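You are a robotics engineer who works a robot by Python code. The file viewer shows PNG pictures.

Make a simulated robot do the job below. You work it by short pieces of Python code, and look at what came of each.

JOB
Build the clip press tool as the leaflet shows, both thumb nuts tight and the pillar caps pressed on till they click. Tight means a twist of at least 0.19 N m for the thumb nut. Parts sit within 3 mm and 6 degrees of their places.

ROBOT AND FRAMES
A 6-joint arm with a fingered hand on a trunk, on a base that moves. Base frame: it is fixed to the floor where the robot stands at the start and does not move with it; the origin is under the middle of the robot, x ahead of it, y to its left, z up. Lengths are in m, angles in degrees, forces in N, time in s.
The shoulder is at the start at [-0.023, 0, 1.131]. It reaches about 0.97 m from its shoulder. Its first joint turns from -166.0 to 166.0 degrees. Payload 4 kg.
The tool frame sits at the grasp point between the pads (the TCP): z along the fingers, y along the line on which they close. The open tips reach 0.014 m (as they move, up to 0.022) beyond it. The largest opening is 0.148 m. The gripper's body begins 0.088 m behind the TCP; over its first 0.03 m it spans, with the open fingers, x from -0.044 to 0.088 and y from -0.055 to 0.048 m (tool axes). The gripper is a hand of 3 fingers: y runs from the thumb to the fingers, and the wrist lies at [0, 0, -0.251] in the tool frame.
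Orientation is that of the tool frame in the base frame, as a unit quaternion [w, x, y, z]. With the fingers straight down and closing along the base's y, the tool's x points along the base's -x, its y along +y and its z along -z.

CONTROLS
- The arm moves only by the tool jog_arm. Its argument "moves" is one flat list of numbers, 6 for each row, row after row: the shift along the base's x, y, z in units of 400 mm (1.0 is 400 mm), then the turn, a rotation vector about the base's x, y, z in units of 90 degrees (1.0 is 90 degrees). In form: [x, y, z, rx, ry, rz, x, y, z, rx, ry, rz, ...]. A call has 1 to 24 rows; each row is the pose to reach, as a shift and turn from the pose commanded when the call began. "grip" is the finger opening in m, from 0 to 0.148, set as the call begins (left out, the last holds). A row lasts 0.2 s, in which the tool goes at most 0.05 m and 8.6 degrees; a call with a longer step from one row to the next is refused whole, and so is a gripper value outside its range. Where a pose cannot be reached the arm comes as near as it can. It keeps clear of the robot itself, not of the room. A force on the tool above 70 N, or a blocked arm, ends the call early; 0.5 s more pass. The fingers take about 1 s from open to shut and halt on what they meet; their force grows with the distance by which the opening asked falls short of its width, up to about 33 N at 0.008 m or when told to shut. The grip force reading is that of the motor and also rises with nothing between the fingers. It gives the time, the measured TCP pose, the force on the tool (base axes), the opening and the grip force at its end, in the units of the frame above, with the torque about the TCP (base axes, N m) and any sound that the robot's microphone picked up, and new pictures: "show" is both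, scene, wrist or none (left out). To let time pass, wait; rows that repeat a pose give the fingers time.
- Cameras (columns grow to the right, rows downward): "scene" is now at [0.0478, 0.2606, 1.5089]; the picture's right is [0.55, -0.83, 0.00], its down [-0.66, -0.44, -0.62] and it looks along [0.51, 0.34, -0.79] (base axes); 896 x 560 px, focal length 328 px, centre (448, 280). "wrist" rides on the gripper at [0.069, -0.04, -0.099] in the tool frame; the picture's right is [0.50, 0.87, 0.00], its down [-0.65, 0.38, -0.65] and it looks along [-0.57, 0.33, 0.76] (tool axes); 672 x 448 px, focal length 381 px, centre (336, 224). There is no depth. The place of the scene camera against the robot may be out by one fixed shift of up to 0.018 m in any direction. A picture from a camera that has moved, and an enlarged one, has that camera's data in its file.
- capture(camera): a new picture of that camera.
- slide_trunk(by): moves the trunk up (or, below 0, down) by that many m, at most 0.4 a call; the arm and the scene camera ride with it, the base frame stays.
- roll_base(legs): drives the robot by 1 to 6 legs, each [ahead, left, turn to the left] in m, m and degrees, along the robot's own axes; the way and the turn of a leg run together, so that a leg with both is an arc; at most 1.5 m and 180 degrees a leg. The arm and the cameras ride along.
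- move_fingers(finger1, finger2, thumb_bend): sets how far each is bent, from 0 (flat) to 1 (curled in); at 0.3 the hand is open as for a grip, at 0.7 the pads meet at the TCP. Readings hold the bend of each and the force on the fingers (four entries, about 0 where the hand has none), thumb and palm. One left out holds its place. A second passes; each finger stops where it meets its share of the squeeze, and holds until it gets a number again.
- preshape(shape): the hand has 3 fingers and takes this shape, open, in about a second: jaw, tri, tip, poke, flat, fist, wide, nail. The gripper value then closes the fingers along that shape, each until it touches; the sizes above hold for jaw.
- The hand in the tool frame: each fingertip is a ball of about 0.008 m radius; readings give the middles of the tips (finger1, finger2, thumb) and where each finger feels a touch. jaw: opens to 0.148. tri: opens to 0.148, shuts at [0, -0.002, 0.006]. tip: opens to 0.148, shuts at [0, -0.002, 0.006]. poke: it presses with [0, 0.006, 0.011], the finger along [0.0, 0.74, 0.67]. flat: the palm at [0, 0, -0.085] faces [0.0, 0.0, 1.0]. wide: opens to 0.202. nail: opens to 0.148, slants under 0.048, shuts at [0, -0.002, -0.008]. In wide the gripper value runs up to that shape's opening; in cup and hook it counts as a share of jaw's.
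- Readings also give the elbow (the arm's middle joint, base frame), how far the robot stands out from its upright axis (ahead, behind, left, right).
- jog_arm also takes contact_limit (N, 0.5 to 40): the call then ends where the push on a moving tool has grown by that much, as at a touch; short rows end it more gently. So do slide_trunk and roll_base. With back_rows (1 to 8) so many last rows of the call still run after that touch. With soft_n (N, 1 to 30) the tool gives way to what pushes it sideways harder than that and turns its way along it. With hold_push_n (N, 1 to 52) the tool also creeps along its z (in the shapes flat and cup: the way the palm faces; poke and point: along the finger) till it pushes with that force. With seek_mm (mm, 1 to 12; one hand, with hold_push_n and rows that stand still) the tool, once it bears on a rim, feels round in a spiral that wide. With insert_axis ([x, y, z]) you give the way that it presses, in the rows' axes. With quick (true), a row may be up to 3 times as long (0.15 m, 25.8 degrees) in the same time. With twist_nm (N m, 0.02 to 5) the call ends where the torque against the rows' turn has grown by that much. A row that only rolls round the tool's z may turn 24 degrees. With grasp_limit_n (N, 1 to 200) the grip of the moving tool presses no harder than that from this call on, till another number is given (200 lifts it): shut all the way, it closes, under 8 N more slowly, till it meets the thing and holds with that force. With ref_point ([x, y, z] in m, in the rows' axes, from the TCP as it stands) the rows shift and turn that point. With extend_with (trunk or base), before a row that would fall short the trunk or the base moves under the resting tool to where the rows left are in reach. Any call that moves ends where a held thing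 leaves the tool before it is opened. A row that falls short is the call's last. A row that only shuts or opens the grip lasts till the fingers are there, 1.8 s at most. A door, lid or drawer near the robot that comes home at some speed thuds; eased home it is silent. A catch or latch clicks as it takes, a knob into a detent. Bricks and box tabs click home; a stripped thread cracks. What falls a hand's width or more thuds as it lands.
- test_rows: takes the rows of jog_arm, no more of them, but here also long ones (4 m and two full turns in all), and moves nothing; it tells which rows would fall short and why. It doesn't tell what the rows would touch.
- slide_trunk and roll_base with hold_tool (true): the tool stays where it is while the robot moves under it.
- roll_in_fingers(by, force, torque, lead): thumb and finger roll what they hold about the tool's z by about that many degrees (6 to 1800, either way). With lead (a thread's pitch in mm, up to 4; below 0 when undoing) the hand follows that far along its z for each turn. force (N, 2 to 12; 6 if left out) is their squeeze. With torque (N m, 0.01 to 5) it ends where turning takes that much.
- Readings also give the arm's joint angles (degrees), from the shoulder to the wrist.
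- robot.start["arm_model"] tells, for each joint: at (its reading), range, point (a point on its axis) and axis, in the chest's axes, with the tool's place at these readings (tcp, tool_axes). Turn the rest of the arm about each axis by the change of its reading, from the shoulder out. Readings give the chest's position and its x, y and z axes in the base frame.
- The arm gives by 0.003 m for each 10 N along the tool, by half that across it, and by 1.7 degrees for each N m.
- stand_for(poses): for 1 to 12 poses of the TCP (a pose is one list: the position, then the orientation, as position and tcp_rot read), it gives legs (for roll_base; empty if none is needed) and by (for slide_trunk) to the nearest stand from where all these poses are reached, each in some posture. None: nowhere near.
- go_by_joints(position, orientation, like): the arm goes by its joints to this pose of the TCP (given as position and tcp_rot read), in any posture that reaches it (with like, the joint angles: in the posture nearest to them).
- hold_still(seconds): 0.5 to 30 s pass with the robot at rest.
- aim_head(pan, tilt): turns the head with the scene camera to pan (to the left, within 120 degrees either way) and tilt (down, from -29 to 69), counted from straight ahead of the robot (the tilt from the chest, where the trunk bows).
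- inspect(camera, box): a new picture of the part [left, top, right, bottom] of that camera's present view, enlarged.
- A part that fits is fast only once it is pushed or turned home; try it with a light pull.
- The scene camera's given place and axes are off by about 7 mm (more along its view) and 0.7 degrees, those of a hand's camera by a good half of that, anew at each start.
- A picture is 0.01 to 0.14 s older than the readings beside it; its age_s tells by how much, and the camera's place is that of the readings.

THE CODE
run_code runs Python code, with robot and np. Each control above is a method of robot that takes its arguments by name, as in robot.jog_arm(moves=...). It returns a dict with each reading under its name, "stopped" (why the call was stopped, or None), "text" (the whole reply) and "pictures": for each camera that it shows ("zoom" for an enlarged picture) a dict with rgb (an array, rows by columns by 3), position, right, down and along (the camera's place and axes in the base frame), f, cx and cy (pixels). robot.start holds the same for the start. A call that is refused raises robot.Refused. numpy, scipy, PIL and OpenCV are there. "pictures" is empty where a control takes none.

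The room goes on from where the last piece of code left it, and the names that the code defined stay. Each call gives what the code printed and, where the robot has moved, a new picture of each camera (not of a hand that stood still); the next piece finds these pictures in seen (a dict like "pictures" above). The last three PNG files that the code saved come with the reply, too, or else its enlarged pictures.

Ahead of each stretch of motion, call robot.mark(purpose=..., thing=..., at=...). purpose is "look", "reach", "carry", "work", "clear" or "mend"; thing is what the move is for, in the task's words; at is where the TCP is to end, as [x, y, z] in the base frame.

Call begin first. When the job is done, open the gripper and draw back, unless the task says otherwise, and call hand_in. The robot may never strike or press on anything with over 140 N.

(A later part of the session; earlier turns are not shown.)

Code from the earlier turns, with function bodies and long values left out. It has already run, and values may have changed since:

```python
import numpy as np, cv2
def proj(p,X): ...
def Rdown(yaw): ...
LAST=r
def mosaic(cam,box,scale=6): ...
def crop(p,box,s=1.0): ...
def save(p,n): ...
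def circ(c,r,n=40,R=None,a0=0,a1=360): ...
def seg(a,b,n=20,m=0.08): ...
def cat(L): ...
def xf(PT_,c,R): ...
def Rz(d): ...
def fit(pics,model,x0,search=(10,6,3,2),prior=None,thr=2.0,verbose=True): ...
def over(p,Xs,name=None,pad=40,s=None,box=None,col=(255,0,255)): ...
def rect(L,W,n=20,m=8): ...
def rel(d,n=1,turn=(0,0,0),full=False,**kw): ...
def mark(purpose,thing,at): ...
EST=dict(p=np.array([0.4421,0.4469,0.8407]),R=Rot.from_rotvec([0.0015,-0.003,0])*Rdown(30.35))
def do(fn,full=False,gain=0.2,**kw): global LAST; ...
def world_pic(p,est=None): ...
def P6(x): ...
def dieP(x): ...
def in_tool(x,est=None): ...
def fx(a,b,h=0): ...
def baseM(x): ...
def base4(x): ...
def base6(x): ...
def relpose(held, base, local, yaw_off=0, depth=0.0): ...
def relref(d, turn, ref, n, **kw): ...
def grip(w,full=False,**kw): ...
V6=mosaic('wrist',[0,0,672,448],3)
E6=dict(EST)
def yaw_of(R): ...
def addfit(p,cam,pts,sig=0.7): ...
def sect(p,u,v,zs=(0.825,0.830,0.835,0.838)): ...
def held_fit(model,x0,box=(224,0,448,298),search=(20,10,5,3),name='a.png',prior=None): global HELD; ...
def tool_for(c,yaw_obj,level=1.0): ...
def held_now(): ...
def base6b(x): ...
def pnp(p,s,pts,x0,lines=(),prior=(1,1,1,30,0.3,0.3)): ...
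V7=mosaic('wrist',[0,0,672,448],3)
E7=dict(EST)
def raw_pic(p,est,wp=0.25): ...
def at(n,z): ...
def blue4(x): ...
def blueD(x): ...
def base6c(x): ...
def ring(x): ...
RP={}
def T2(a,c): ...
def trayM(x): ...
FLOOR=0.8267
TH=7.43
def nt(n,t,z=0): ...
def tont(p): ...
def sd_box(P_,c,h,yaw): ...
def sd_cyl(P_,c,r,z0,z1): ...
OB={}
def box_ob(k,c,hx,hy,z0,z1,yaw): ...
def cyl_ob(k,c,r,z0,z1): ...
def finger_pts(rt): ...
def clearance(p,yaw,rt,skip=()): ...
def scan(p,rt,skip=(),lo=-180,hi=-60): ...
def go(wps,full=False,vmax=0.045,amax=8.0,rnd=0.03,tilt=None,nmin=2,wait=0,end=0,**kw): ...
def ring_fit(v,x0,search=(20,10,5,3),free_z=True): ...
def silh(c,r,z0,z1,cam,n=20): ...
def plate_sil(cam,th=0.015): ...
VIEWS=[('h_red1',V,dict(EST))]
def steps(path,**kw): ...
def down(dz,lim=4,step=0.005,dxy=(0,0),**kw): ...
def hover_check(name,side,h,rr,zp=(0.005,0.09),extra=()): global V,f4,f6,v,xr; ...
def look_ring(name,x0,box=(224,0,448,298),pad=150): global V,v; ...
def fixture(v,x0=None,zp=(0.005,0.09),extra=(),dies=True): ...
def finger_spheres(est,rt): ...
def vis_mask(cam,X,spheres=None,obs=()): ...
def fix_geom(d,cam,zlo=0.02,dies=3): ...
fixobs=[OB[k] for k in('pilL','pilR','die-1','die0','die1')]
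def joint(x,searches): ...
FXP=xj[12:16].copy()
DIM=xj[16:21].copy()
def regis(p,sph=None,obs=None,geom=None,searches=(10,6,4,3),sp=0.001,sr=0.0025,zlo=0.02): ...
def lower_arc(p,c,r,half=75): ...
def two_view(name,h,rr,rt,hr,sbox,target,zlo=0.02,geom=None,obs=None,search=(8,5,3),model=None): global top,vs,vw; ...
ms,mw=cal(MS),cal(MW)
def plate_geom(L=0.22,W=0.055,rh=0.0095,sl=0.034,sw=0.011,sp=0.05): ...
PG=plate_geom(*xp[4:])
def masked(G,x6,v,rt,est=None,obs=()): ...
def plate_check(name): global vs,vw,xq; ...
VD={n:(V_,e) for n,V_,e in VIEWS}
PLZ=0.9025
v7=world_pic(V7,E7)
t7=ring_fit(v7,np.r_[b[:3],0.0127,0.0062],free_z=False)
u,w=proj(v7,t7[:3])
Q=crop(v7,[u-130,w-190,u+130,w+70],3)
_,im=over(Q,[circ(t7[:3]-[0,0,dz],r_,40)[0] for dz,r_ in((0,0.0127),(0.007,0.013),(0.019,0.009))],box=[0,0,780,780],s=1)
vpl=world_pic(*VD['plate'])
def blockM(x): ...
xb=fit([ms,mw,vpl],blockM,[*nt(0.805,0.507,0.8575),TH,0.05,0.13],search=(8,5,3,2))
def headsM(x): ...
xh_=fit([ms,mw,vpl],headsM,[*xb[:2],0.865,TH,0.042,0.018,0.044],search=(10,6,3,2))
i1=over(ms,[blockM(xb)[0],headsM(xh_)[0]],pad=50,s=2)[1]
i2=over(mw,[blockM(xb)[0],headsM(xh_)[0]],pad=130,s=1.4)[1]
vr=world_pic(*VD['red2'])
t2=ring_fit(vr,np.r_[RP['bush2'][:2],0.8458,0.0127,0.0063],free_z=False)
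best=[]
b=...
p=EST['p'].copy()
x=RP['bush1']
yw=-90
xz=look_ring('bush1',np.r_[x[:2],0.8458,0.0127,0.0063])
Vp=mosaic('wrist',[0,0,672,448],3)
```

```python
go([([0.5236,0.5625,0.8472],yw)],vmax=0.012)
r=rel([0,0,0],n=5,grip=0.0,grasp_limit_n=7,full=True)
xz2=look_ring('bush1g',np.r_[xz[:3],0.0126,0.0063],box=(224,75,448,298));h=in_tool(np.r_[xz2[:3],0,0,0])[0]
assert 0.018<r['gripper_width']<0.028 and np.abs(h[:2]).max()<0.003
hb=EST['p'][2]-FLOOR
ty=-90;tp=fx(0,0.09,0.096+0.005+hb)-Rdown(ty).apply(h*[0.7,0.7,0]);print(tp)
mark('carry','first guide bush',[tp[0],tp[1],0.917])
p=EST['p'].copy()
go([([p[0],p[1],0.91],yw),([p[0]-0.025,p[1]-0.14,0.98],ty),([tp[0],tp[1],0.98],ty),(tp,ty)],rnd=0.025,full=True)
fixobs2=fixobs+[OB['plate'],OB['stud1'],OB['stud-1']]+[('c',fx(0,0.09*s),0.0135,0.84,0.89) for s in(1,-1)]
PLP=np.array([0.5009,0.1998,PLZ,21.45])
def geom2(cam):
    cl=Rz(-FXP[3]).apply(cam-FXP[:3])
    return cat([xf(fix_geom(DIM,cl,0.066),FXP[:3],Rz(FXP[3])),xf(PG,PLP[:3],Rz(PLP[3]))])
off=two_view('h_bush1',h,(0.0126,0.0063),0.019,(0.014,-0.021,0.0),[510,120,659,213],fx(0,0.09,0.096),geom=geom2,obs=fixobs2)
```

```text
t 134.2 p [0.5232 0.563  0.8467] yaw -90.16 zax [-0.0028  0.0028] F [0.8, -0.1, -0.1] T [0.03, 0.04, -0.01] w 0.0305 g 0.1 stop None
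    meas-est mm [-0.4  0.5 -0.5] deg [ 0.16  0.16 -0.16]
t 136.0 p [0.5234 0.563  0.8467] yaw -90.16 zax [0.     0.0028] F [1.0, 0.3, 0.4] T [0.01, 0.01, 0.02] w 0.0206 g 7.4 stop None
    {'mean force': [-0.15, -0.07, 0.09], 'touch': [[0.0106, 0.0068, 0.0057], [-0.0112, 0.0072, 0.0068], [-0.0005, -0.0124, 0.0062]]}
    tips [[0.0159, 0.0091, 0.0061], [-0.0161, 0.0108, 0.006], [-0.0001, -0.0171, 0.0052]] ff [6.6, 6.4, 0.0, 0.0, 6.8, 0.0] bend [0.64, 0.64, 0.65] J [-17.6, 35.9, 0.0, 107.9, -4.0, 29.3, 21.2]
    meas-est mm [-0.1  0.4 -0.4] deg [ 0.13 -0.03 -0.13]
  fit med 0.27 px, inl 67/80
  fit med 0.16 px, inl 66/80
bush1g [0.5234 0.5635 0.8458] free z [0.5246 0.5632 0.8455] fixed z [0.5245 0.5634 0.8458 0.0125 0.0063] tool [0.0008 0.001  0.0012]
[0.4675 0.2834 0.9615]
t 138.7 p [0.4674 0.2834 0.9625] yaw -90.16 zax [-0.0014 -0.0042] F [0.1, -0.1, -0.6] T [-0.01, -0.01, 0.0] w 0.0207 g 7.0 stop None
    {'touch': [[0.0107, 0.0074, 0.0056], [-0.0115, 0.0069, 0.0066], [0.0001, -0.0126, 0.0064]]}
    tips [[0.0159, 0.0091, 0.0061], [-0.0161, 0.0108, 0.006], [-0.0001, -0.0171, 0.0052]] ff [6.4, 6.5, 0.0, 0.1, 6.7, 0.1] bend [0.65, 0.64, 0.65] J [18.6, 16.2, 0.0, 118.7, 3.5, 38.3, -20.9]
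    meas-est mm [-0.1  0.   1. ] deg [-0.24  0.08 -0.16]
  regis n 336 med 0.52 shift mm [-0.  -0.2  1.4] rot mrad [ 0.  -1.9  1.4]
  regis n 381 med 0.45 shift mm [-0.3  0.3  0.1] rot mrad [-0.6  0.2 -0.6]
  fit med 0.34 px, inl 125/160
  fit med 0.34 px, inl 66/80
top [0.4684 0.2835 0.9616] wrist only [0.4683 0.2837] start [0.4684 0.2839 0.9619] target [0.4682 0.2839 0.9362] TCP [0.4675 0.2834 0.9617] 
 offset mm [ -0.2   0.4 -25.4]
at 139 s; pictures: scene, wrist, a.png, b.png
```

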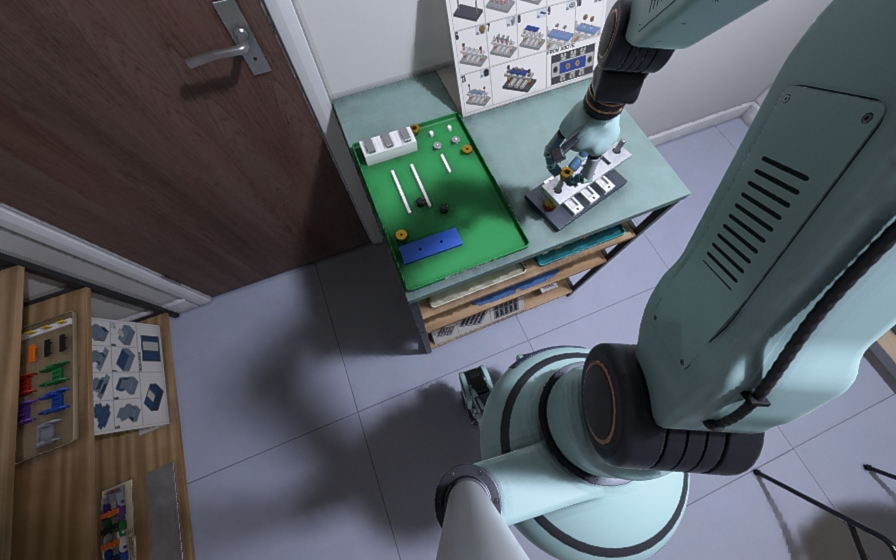

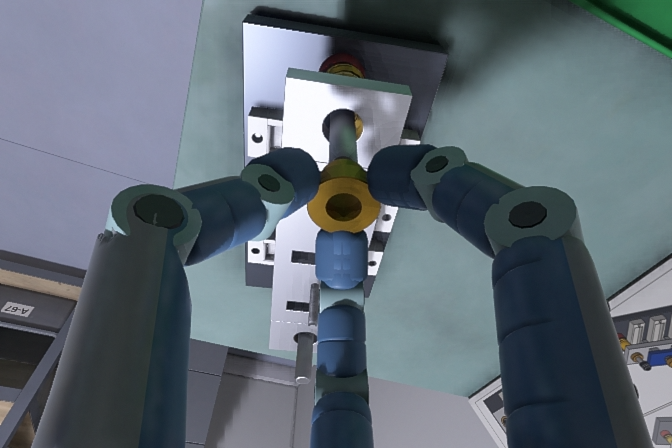

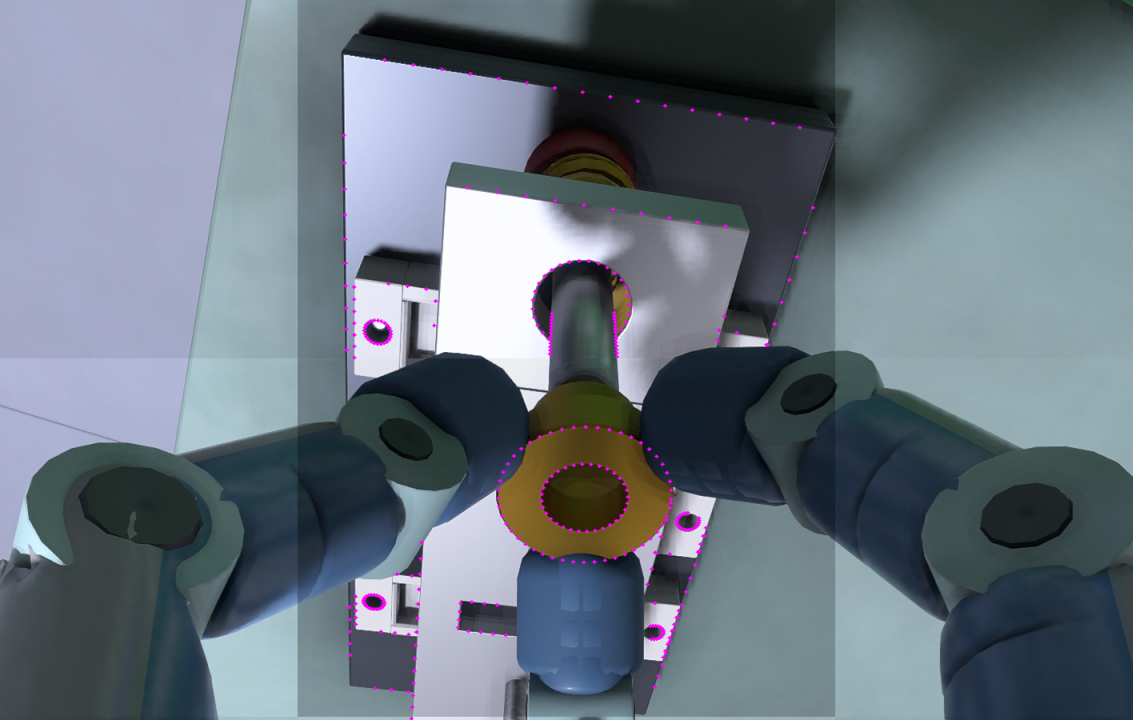

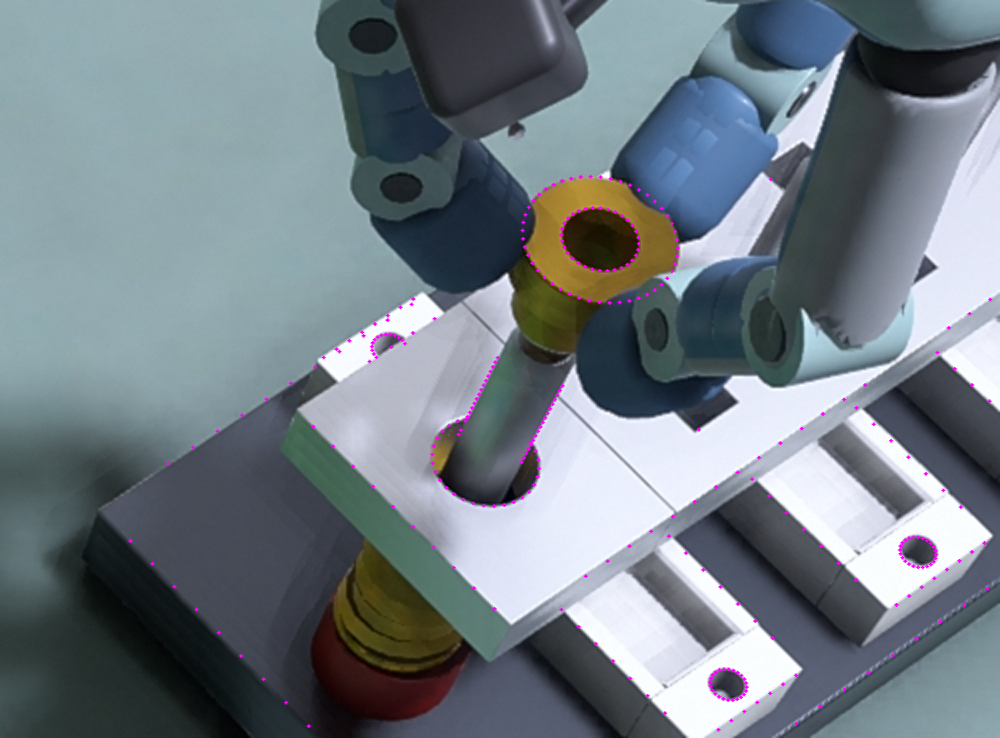

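```python
r=down(EST['p'][2]-0.9145,lim=4,dxy=(-0.0002,0.0003),step=0.004)
V=mosaic('wrist',[224,75,448,298],3);save(V,'a.png');Sx=mosaic('scene',[510,130,659,223],6);save(crop(Sx,[100,150,600,520],2),'b.png')
```

```text
t 141.4 p [0.4682 0.2827 0.9152] yaw -90.16 zax [-0.0014 -0.0042] F [0.1, 0.1, 0.2] T [-0.02, 0.02, 0.02] w 0.0213 g 7.4 stop None
    {'touch': [[0.0103, 0.0063, 0.0064], [-0.0108, 0.0073, 0.0062], [-0.0004, -0.0128, 0.0056]]}
    tips [[0.0157, 0.0103, 0.0059], [-0.0161, 0.0108, 0.006], [-0.0001, -0.0171, 0.0052]] ff [6.7, 6.7, 0.1, 0.1, 6.2, 0.1] bend [0.64, 0.64, 0.65] J [18.3, 21.9, 0.0, 119.9, 4.0, 31.3, -21.4]
    meas-est mm [ 0.9 -1.   0.7] deg [-0.19  0.06 -0.13]
    went 46.5 of 47.2 mm
at 141 s; pictures: scene, wrist, a.png, b.png
```

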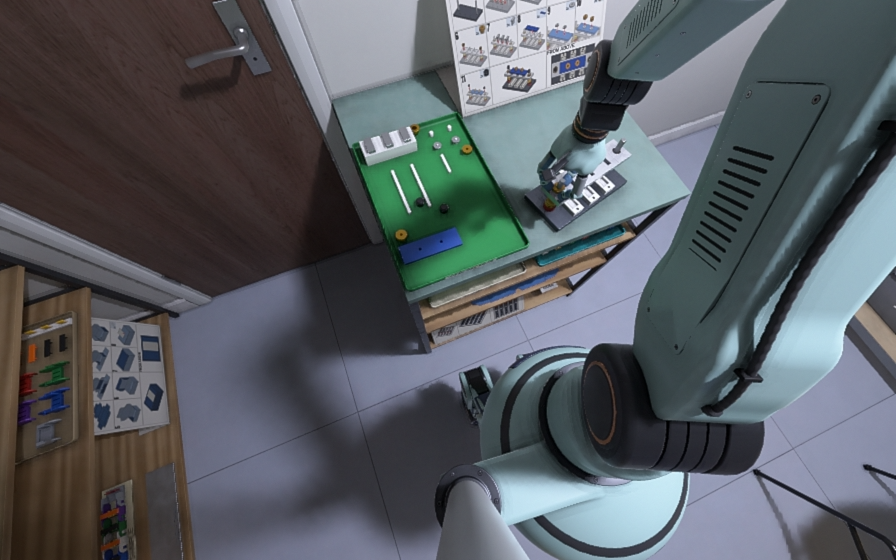

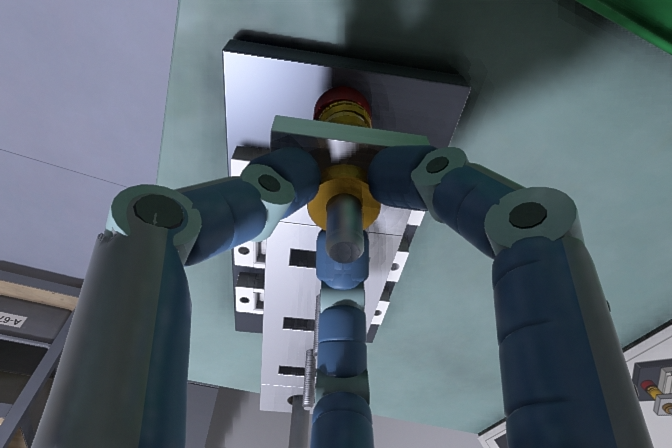

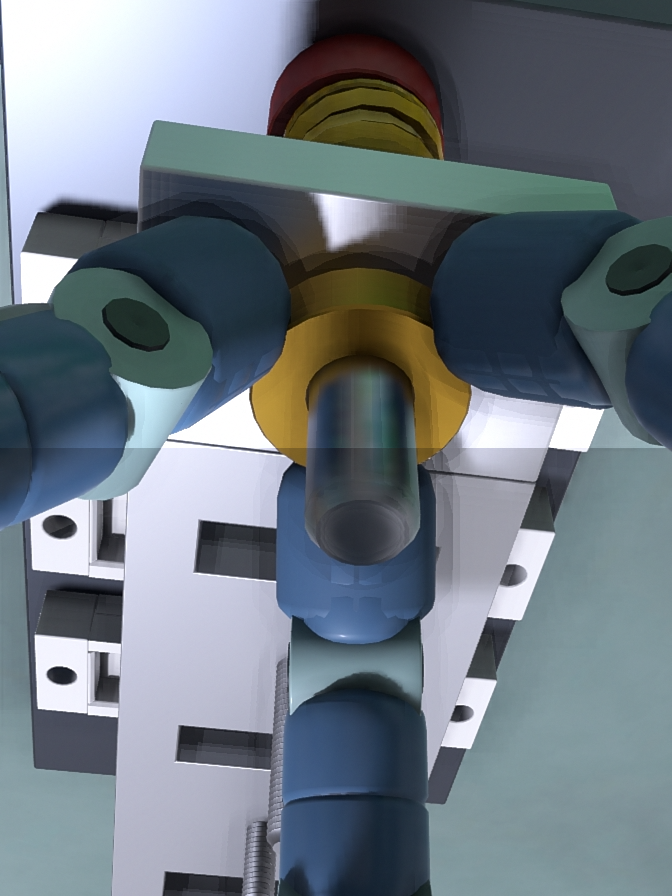

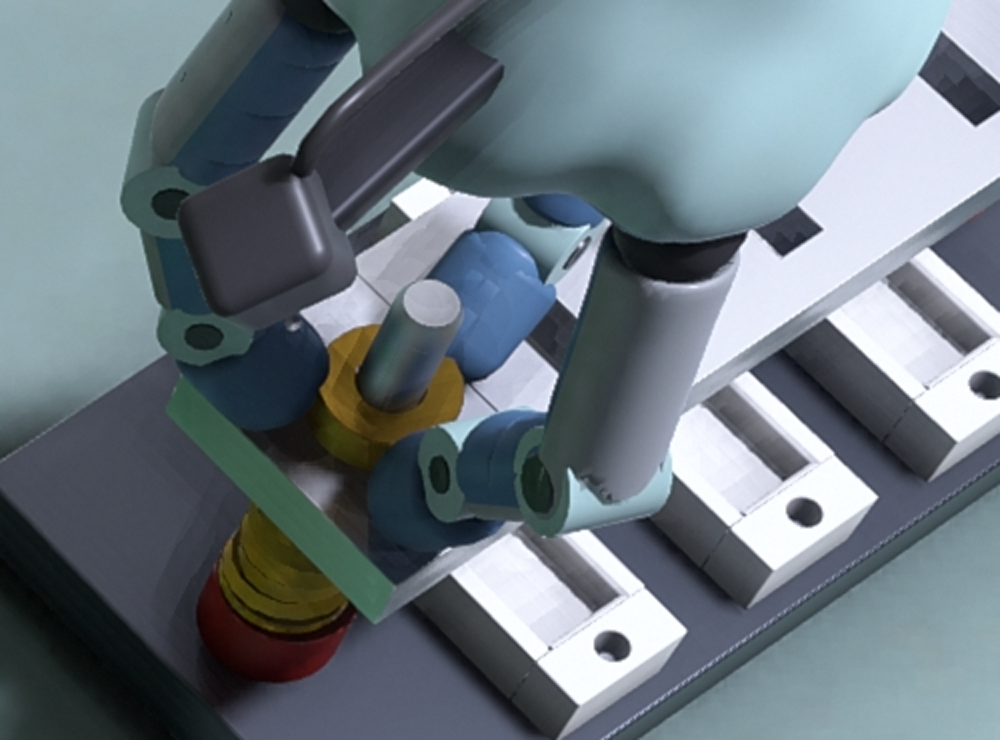

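```python
OB.pop('bush1');p=EST['p'].copy()
mark('clear','first guide bush',[p[0],p[1],0.96])
r=rel([0,0,0.001],n=2,grip=0.031,full=True)
def seat_check(name,side,rt=0.024):
    V=mosaic('wrist',[0,0,672,448],3);e=dict(EST);VIEWS.append((name,V,e));w=world_pic(V,e)
    vw=regis(w,finger_spheres(e,rt),fixobs2+[('c',fx(0,0.09*side),0.014,0.9,0.915)],geom=geom2(w['position']))
    c=fx(0,0.09*side);best=[]
    for z0 in(0.9105,0.9125,0.9145):
        y=fit([vw],lambda y:circ([c[0],c[1],y[0]],0.0126,48),[z0],search=(6,4,2));best.append(y[0])
    print('flange top',best)
    over(vw,[vw['X'],circ([c[0],c[1],0.9105],0.0126,48)[0]],'a.png',box=[600,200,1450,1000],s=1.2)
seat_check('bush1_rel',1)
```

```text
t 142.9 p [0.4665 0.2847 0.9172] yaw -90.16 zax [ 0.0014 -0.0042] F [-0.5, -0.6, 0.6] T [0.03, -0.01, -0.01] w 0.0295 g 0.1 stop None
    tips [[0.0206, 0.0119, 0.0058], [-0.0205, 0.0127, 0.0061], [-0.0006, -0.0231, 0.0063]] ff [0.0, 0.0, 0.0, 0.0, 0.0, 0.0] bend [0.62, 0.62, 0.62] J [18.3, 21.7, 0.0, 120.0, 4.0, 31.4, -21.3]
    meas-est mm [-1.   1.2  1.6] deg [-0.16 -0.11 -0.1 ]
  regis n 340 med 0.85 shift mm [-0.3 -0.6  0.7] rot mrad [ 0.3 -0.5  2. ]
  fit med 0.80 px, inl 23/48
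  fit med 0.83 px, inl 9/48
  fit med 0.50 px, inl 9/48
flange top [np.float64(0.9103761864329609), np.float64(0.9125869933182357), np.float64(0.9140697905332361)]
at 143 s; pictures: scene, wrist, a.png
```

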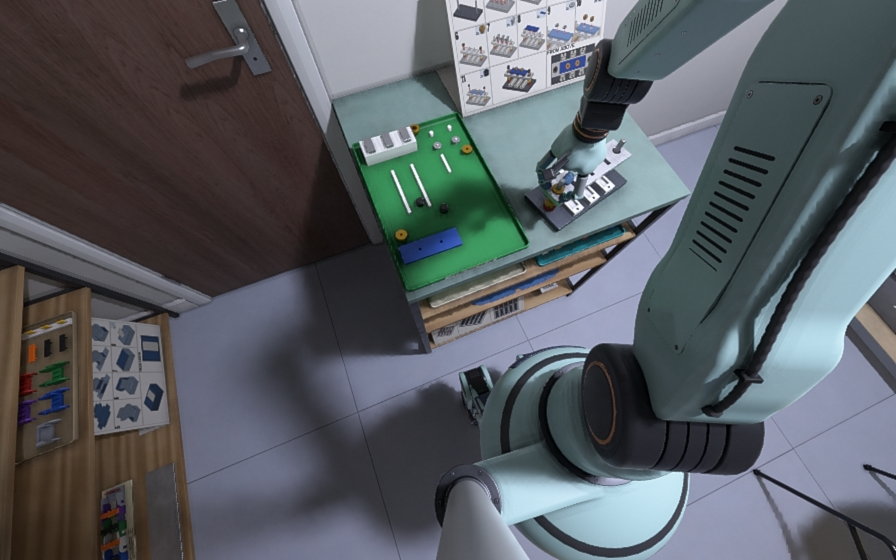

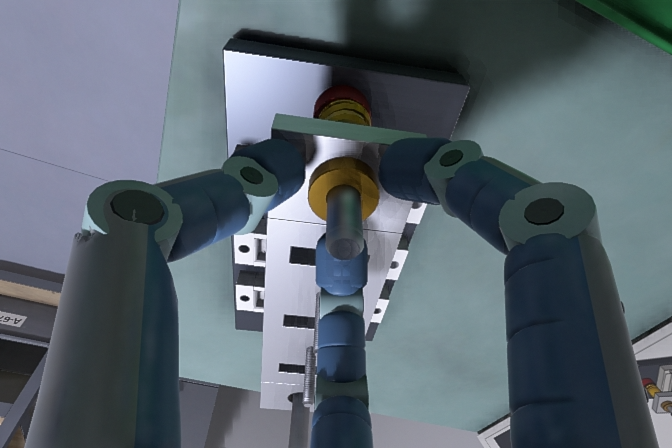

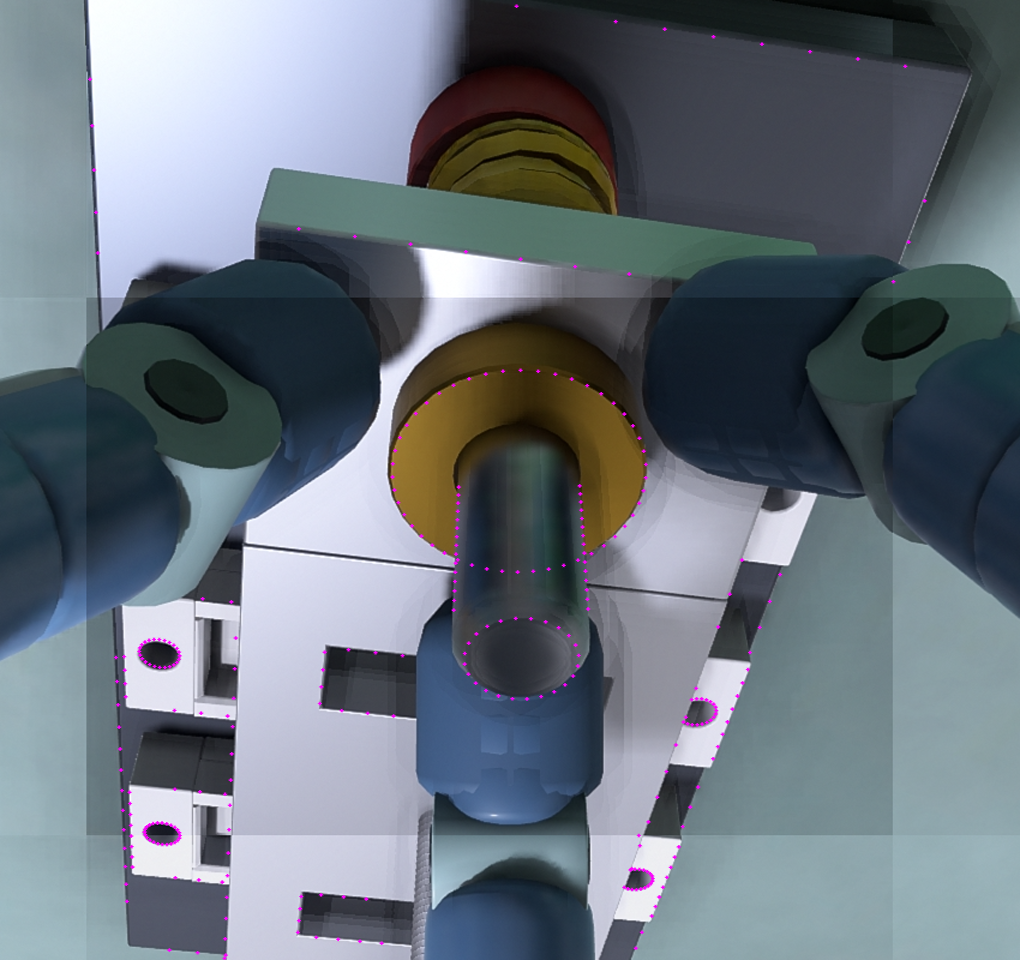

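```python
p=EST['p'].copy();x=RP['bush2'];yw=TH-90;g=x[:3]+nt(-0.0015,0)
mark('reach','second guide bush',[g[0],g[1],0.848])
go([([p[0],p[1],0.98],-90),([g[0]-0.02,g[1]-0.015,0.94],yw),([g[0],g[1],0.882],yw)],rnd=0.022,full=True)
xz=look_ring('bush2',np.r_[x[:2],0.8458,0.0126,0.0063])
Vp=mosaic('wrist',[0,0,672,448],3);VIEWS.append(('bush2all',Vp,dict(EST)));v=world_pic(Vp)
rimline=seg(nt(0.8495,0.35,0.8385),nt(0.8495,0.52,0.8385),60)[0]
over(v,[ring(xz)[0],blockM(xb)[0],rimline],'b.png',box=[0,0,2016,1344],s=0.7);
```

```text
t 146.0 p [0.768  0.533  0.8822] yaw -82.30 zax [ 0.0004 -0.0056] F [-0.4, 0.1, 0.3] T [-0.01, 0.03, -0.03] w 0.0295 g 0.1 stop None
    tips [[0.0206, 0.0119, 0.0058], [-0.0205, 0.0127, 0.0061], [-0.0006, -0.0231, 0.0063]] ff [0.0, 0.0, 0.0, 0.0, 0.0, 0.1] bend [0.62, 0.62, 0.62] J [-9.6, 68.3, 0.0, 30.1, -1.5, 74.4, 2.4]
    meas-est mm [-0.4  0.1  0.2] deg [-0.32 -0.02  0.27]
  fit med 0.32 px, inl 63/80
  fit med 0.27 px, inl 63/80
bush2 [0.7699 0.533  0.8458] free z [0.7718 0.5329 0.8454] fixed z [0.7717 0.5331 0.8458 0.0125 0.0063] tool [-0.0002  0.0033  0.0362]
at 146 s; pictures: scene, wrist, a.png, b.png
```

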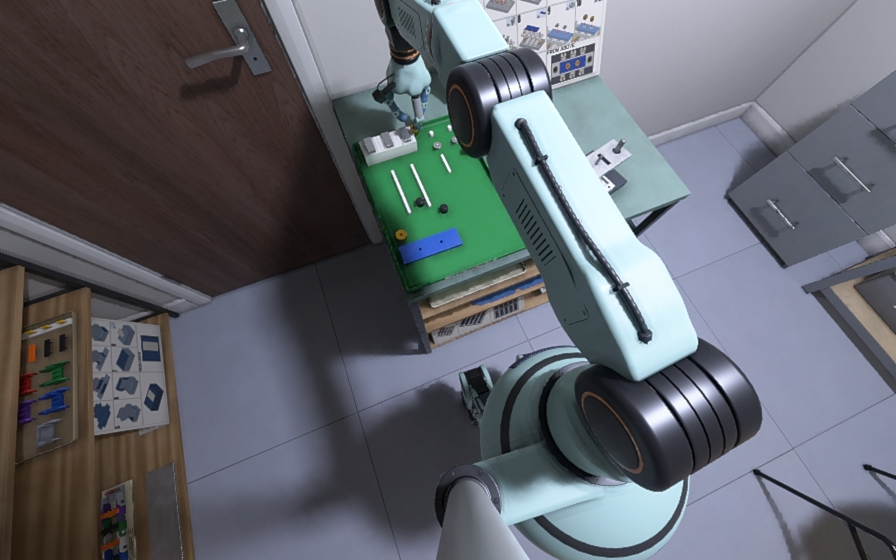

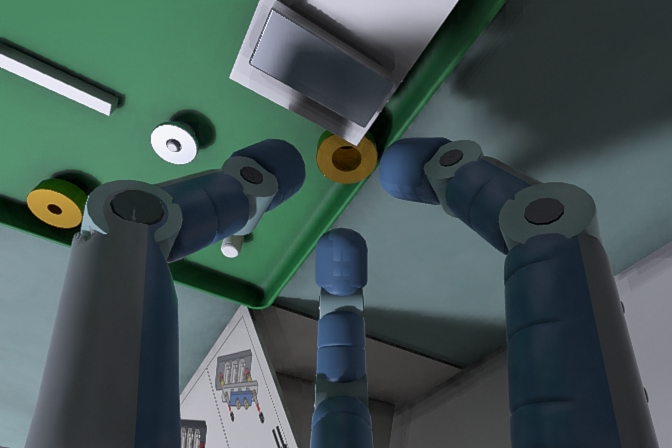

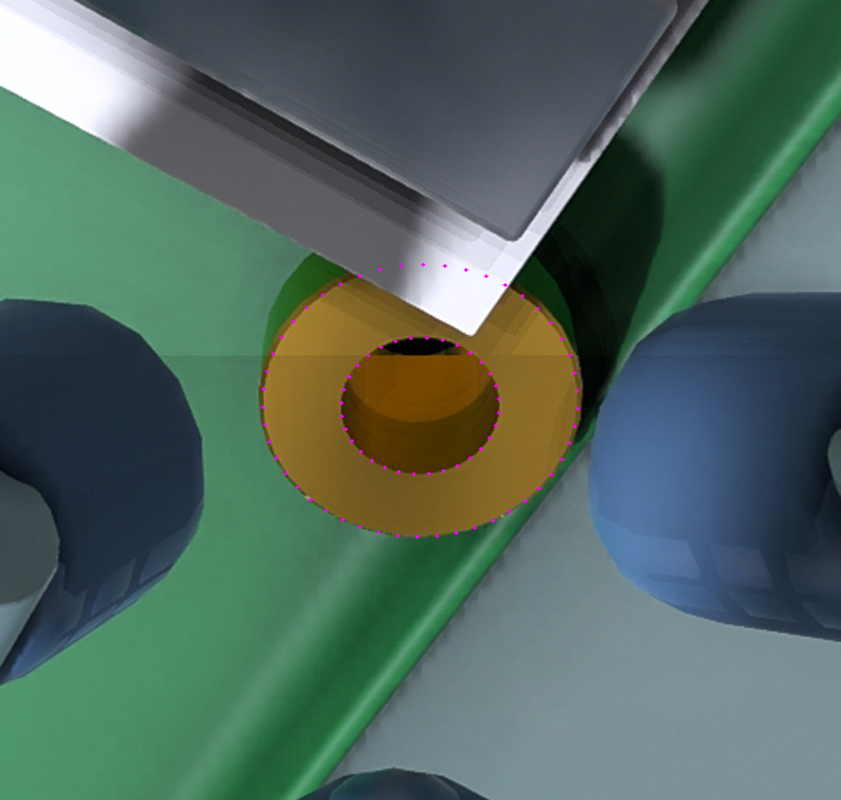

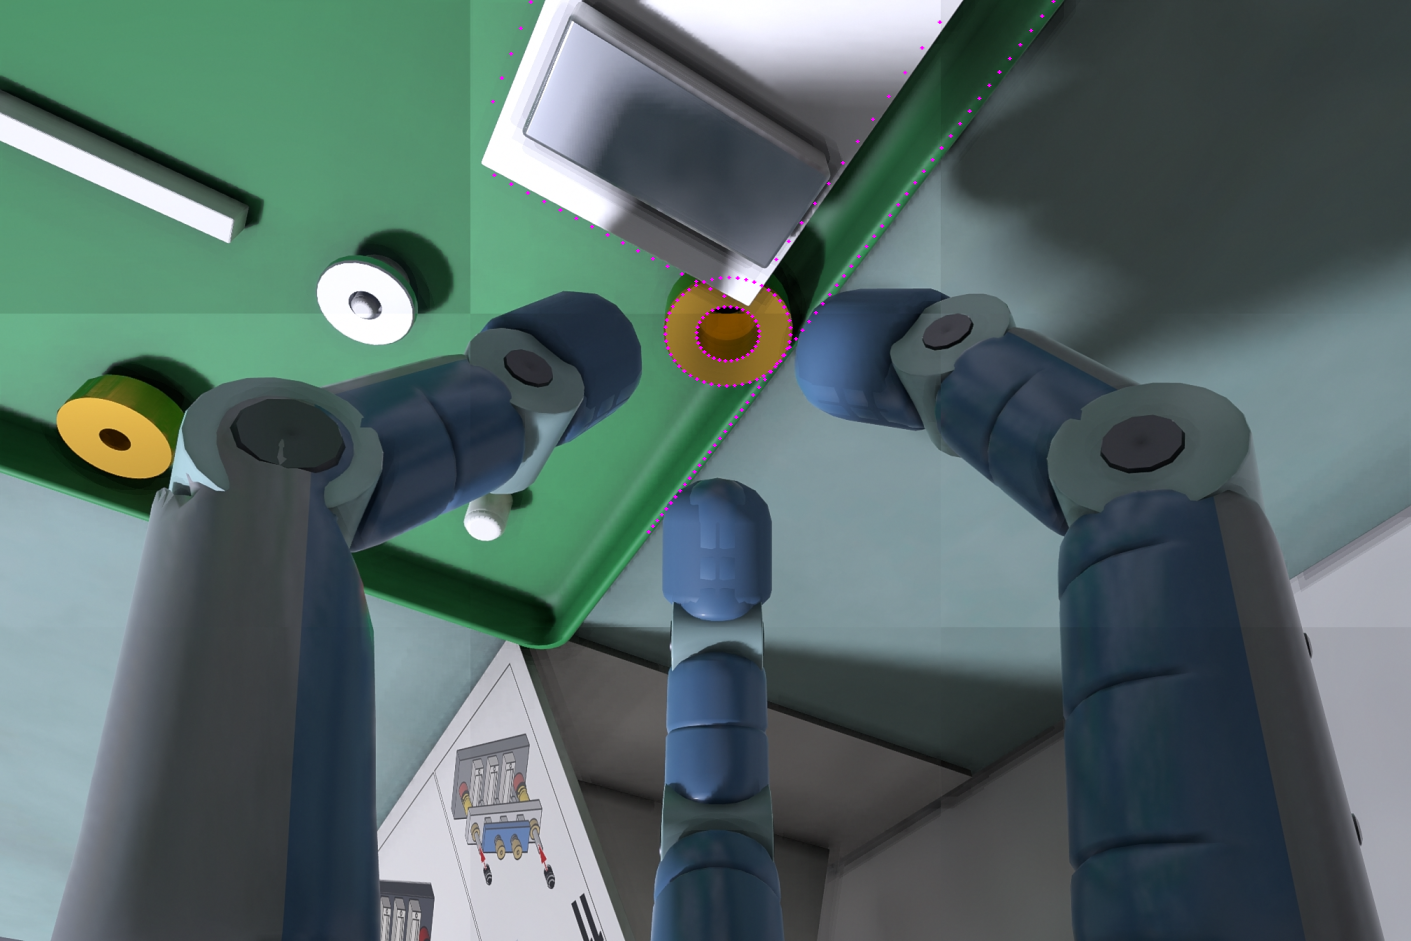

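```python
go([([0.7697,0.5313,0.8555],yw)],vmax=0.012,full=True)
r=down(0.0075,lim=3,step=0.002)
xz2=look_ring('bush2d',np.r_[xz[:3],0.0125,0.0063],box=(224,75,448,298))
```

```text
t 147.3 p [0.7707 0.5306 0.8554] yaw -82.30 zax [ 0.0017 -0.0041] F [0.0, 0.3, 0.1] T [0.0, -0.01, 0.03] w 0.0295 g 0.1 stop None
    tips [[0.0206, 0.0119, 0.0058], [-0.0205, 0.0127, 0.0061], [-0.0006, -0.0231, 0.0063]] ff [0.1, 0.0, 0.0, 0.0, 0.0, 0.0] bend [0.62, 0.62, 0.62] J [-9.3, 71.8, 0.0, 27.3, -1.5, 73.7, 2.1]
    meas-est mm [ 1.  -0.7 -0.1] deg [-0.24 -0.1   0.27]
t 148.6 p [0.7706 0.5303 0.8529] yaw -82.46 zax [ 0.003  -0.0026] F [-0.4, 0.0, 0.0] T [-0.05, -0.01, 0.01] w 0.0306 g 0.0 stop stopped in row 4: the force on the tool changed by as much as was asked; the commanded pose now lies on the row's line, as far along as the tool got
    {'touch': [[0.0178, 0.014, 0.0146], None, None]}
    tips [[0.0202, 0.0114, 0.0059], [-0.0205, 0.0127, 0.0061], [-0.0006, -0.0231, 0.0063]] ff [0.2, 0.1, 0.1, 0.1, 0.0, 0.0] bend [0.62, 0.62, 0.62] J [-9.3, 71.8, 0.0, 27.5, -1.5, 73.3, 2.2]
    went 2.6 of 7.5 mm
  fit med 0.27 px, inl 61/80
  fit med 0.28 px, inl 62/80
bush2d [0.7717 0.5331 0.8458] free z [0.7705 0.5335 0.8456] fixed z [0.7705 0.5336 0.8458 0.0125 0.0063] tool [0.0024 0.0009 0.0071]
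at 149 s; pictures: scene, wrist, a.png
```

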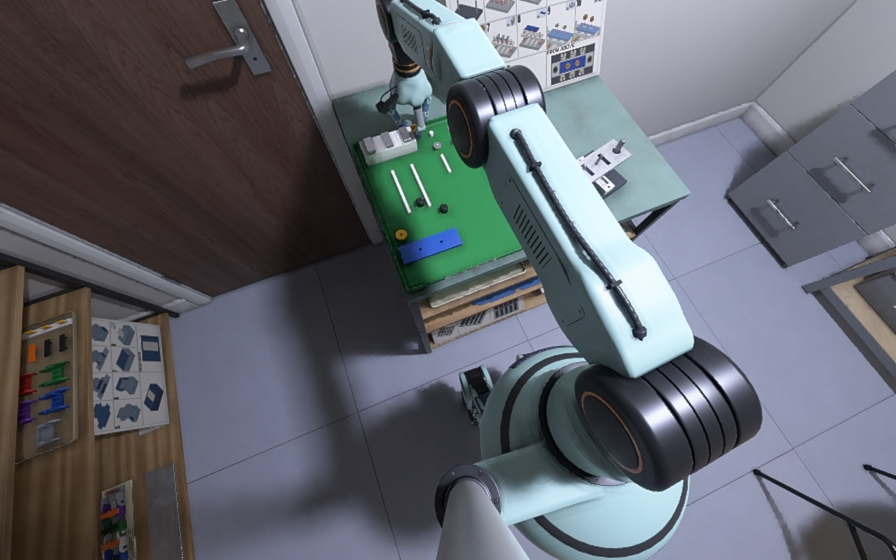

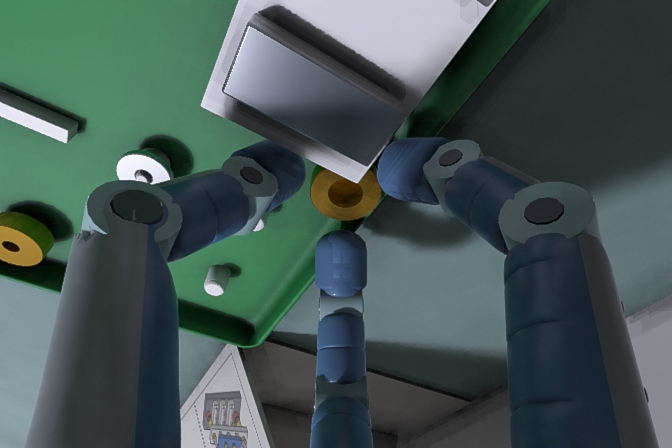

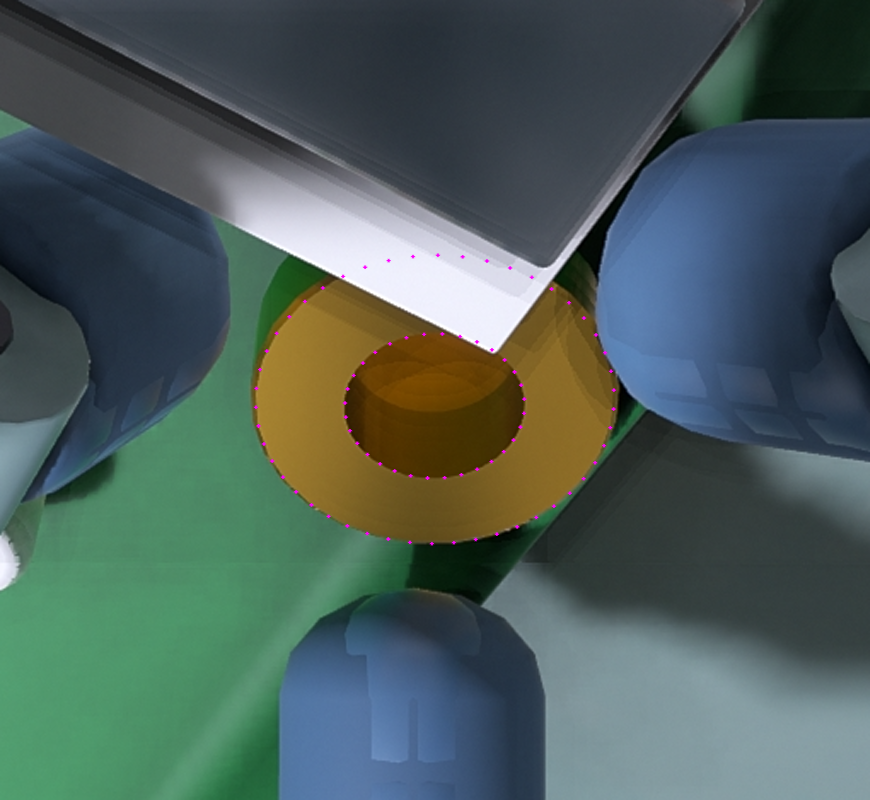

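```python
Vp=mosaic('wrist',[0,0,672,448],3);VIEWS.append(('bush2low',Vp,dict(EST)));v=world_pic(Vp)
M=masked(rect(0.0503,0.1298,16,60),xb[:4],v,0.023)
xb2=fit([v],lambda y:M(np.r_[y[:2],0.859,y[2]]),[xb[0]+0.001,xb[1],TH],search=(20,10,5,3));print(xb2,tont(xb2))
pn=tont(EST['p']);print('TCP nt',pn,'bush',tont(xz2)-pn,'block corner',tont(xb2)+[0.02515,-0.0649]-pn)
over(v,[M(np.r_[xb2[:2],0.859,xb2[2]])[0],ring(xz2)[0]],'a.png',box=[400,0,1600,1000],s=0.9)
OBs=dict(OB);bias=np.array([-0.0003,0.0012])
box_ob('block',np.r_[xb2[:2],0]-nt(*bias),0.02515,0.0649,0.82,0.859,TH);box_ob('rimF',nt(pn[0]+0.014+0.0018,0.4467),0.0018,0.146,0.82,0.8383,TH)
def finger_pts(rt):
    ch=[(rt,0.006,0.0088),(0.66*rt+0.024,-0.020,0.009),(0.55*rt+0.039,-0.05,0.011),(0.04,-0.09,0.012)]
    S=np.concatenate([np.linspace(ch[i],ch[i+1],7) for i in range(3)])
    return np.concatenate([np.stack([S[:,0]*np.cos(a),S[:,0]*np.sin(a),S[:,1],S[:,2]],1) for a in np.radians([30,150,270])])
for dn,dt,dz in[(0,0,0),(-0.001,-0.003,0),(-0.002,-0.006,-0.0005),(-0.0035,-0.008,-0.002),(-0.005,-0.009,-0.0038),(-0.006,-0.010,-0.0045)]:
    print(dn,dt,dz,clearance(EST['p']+nt(dn,dt,dz),yw,0.0208,['bush2']))
```

```text
fit med 0.23 px, inl 40/152
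[0.7314 0.6078 7.284 ] [0.8039 0.5082]
TCP nt [0.8321 0.4271] bush [0.0009 0.0024] block corner [-0.0031  0.0161]
0 0 0 (np.float64(0.0005230896166451976), 'rimF')
-0.001 -0.003 0 (np.float64(0.0009529482721891431), 'rimF')
-0.002 -0.006 -0.0005 (np.float64(0.0010473346647708586), 'rimF')
-0.0035 -0.008 -0.002 (np.float64(0.0008938124595020223), 'rimF')
-0.005 -0.009 -0.0038 (np.float64(0.0010488578017959754), 'rimF')
-0.006 -0.01 -0.0045 (np.float64(0.0008513023678080114), 'block')
at 149 s; pictures: a.png
```

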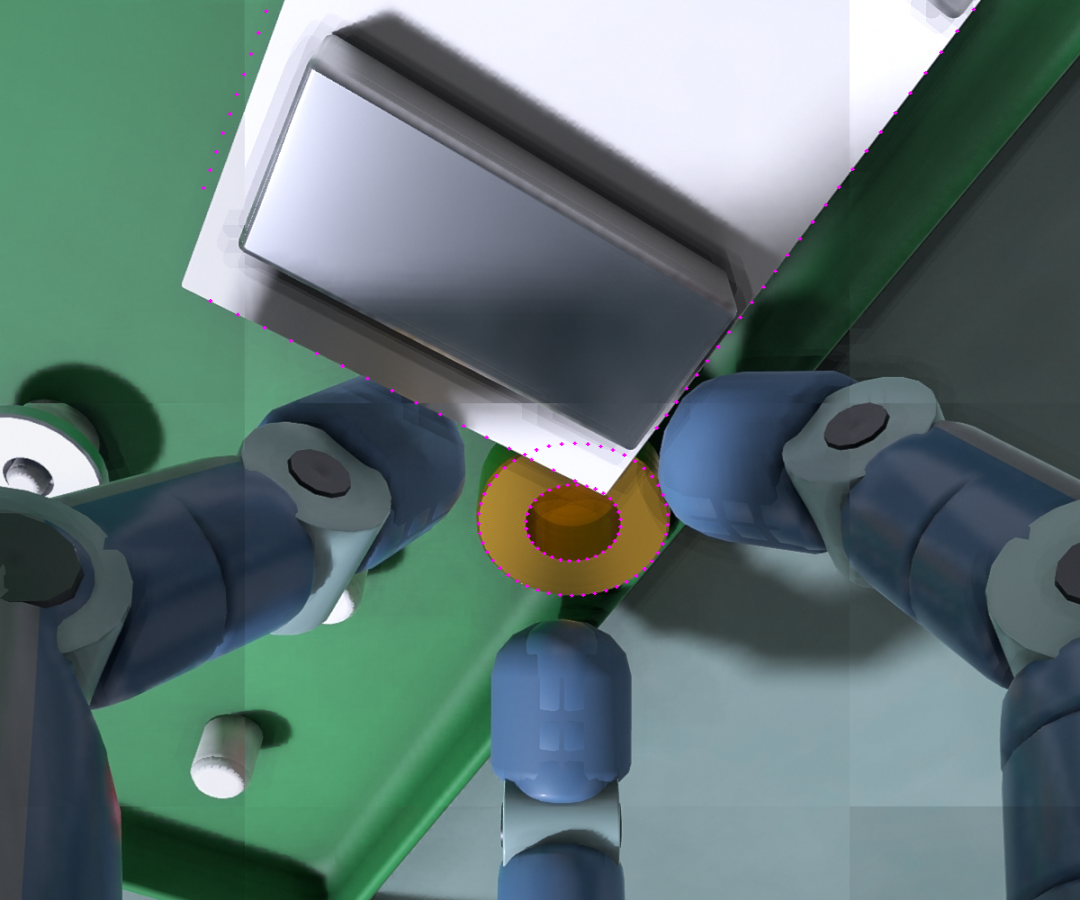

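```python
path=[(0,0,0),(-0.001,-0.003,0),(-0.002,-0.006,-0.0005),(-0.0035,-0.008,-0.002),(-0.005,-0.0095,-0.0038),(-0.006,-0.0105,-0.0048)]
m=[]
for q in path: m+=list(nt(*q)/0.4)+[0,0,0]
r=do(robot.jog_arm,True,moves=[float(x) for x in m],grip=0.0255,contact_limit=6)
xz2=look_ring('bush2s',np.r_[EST['p'][:2]+Rdown(yw).apply([0.002,0.0005,0])[:2],0.8458,0.0125,0.0063],box=(224,75,448,298))
```

```text
t 150.3 p [0.765  0.5201 0.8477] yaw -82.46 zax [ 0.0017 -0.0041] F [-1.0, 0.5, -0.1] T [0.0, 0.0, -0.01] w 0.0248 g 0.2 stop None
    tips [[0.0191, 0.0116, 0.006], [-0.0181, 0.0101, 0.0058], [-0.0008, -0.0208, 0.0065]] ff [0.1, 0.1, 0.0, 0.0, 0.0, 0.0] bend [0.63, 0.63, 0.64] J [-8.4, 69.4, 0.0, 33.4, -1.4, 69.9, 1.3]
    meas-est mm [-0.3  0.1 -0.4] deg [-0.19 -0.08  0.06]
  fit med 1.02 px, inl 19/80
  fit med 1.01 px, inl 18/80
bush2s [0.7655 0.522  0.8458] free z [0.7627 0.525  0.8483] fixed z [0.7644 0.5228 0.8458 0.013  0.0072] tool [ 0.0029 -0.0004  0.0022]
at 150 s; pictures: scene, wrist, a.png
```

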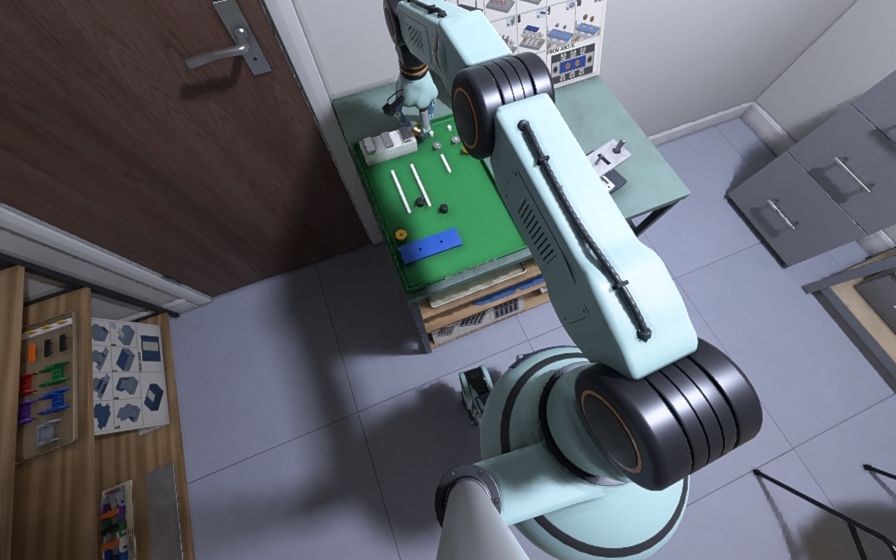

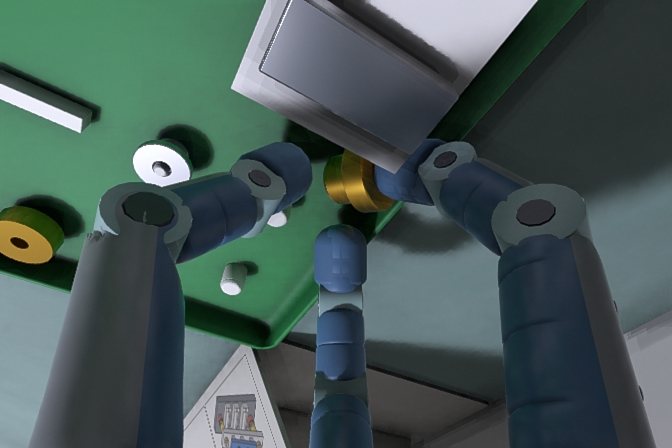

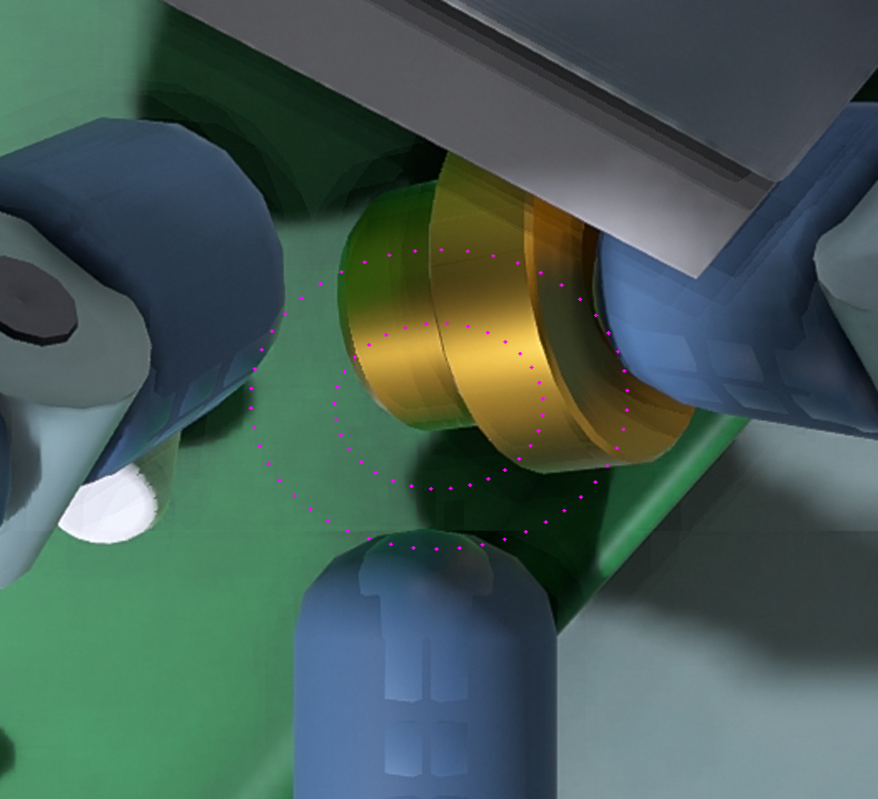

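```python
Vb=mosaic('wrist',[224,75,448,298],3);Eb=dict(EST);v=world_pic(Vb);save(crop(Vb,[0,0,672,896],1.3),'a.png')
Sb=mosaic('scene',[350,85,499,178],6);save(crop(Sb,[250,100,650,400],2.5),'b.png')
print(LAST['text'])
```

```text
t: 150.3
position: [0.765, 0.5201, 0.8477]
tcp_rot: [0.002, 0.659, 0.752, -0.001]
contact_force: [-1.0, 0.5, -0.1]
ft_torque: [0.0, 0.0, -0.01]
gripper_width: 0.0248
grasp_force: 0.2
shape: jaw
bend: [0.63, 0.63, 0.64]
finger forces: [0.1, 0.1, 0.0, 0.0, 0.0, 0.0]
fingertips: [[0.0191, 0.0116, 0.006], [-0.0181, 0.0101, 0.0058], [-0.0008, -0.0208, 0.0065]]
joint angles: [-8.4, 69.4, 0.0, 33.4, -1.4, 69.9, 1.3]
elbow: [0.4338, 0.4672, 1.1802]
joints allow a turn about the tool's z of: [170.0, -170.0]
trunk travel left (down, up): [-0.28, 0.036]
robot x, y, heading: [0.0862, 0.415, 0.0]
stands out: [0.731, 0.274, 0.344, 0.26]
chest position: [0.0319, 0.4142, 1.1355]
chest axes: [[0.992, 0.0015, -0.1261], [-0.0015, 1.0, 0.0], [0.1261, 0.0002, 0.992]]
head pan, tilt: [-15.1, 68.8]
at 150 s; pictures: a.png, b.png
```

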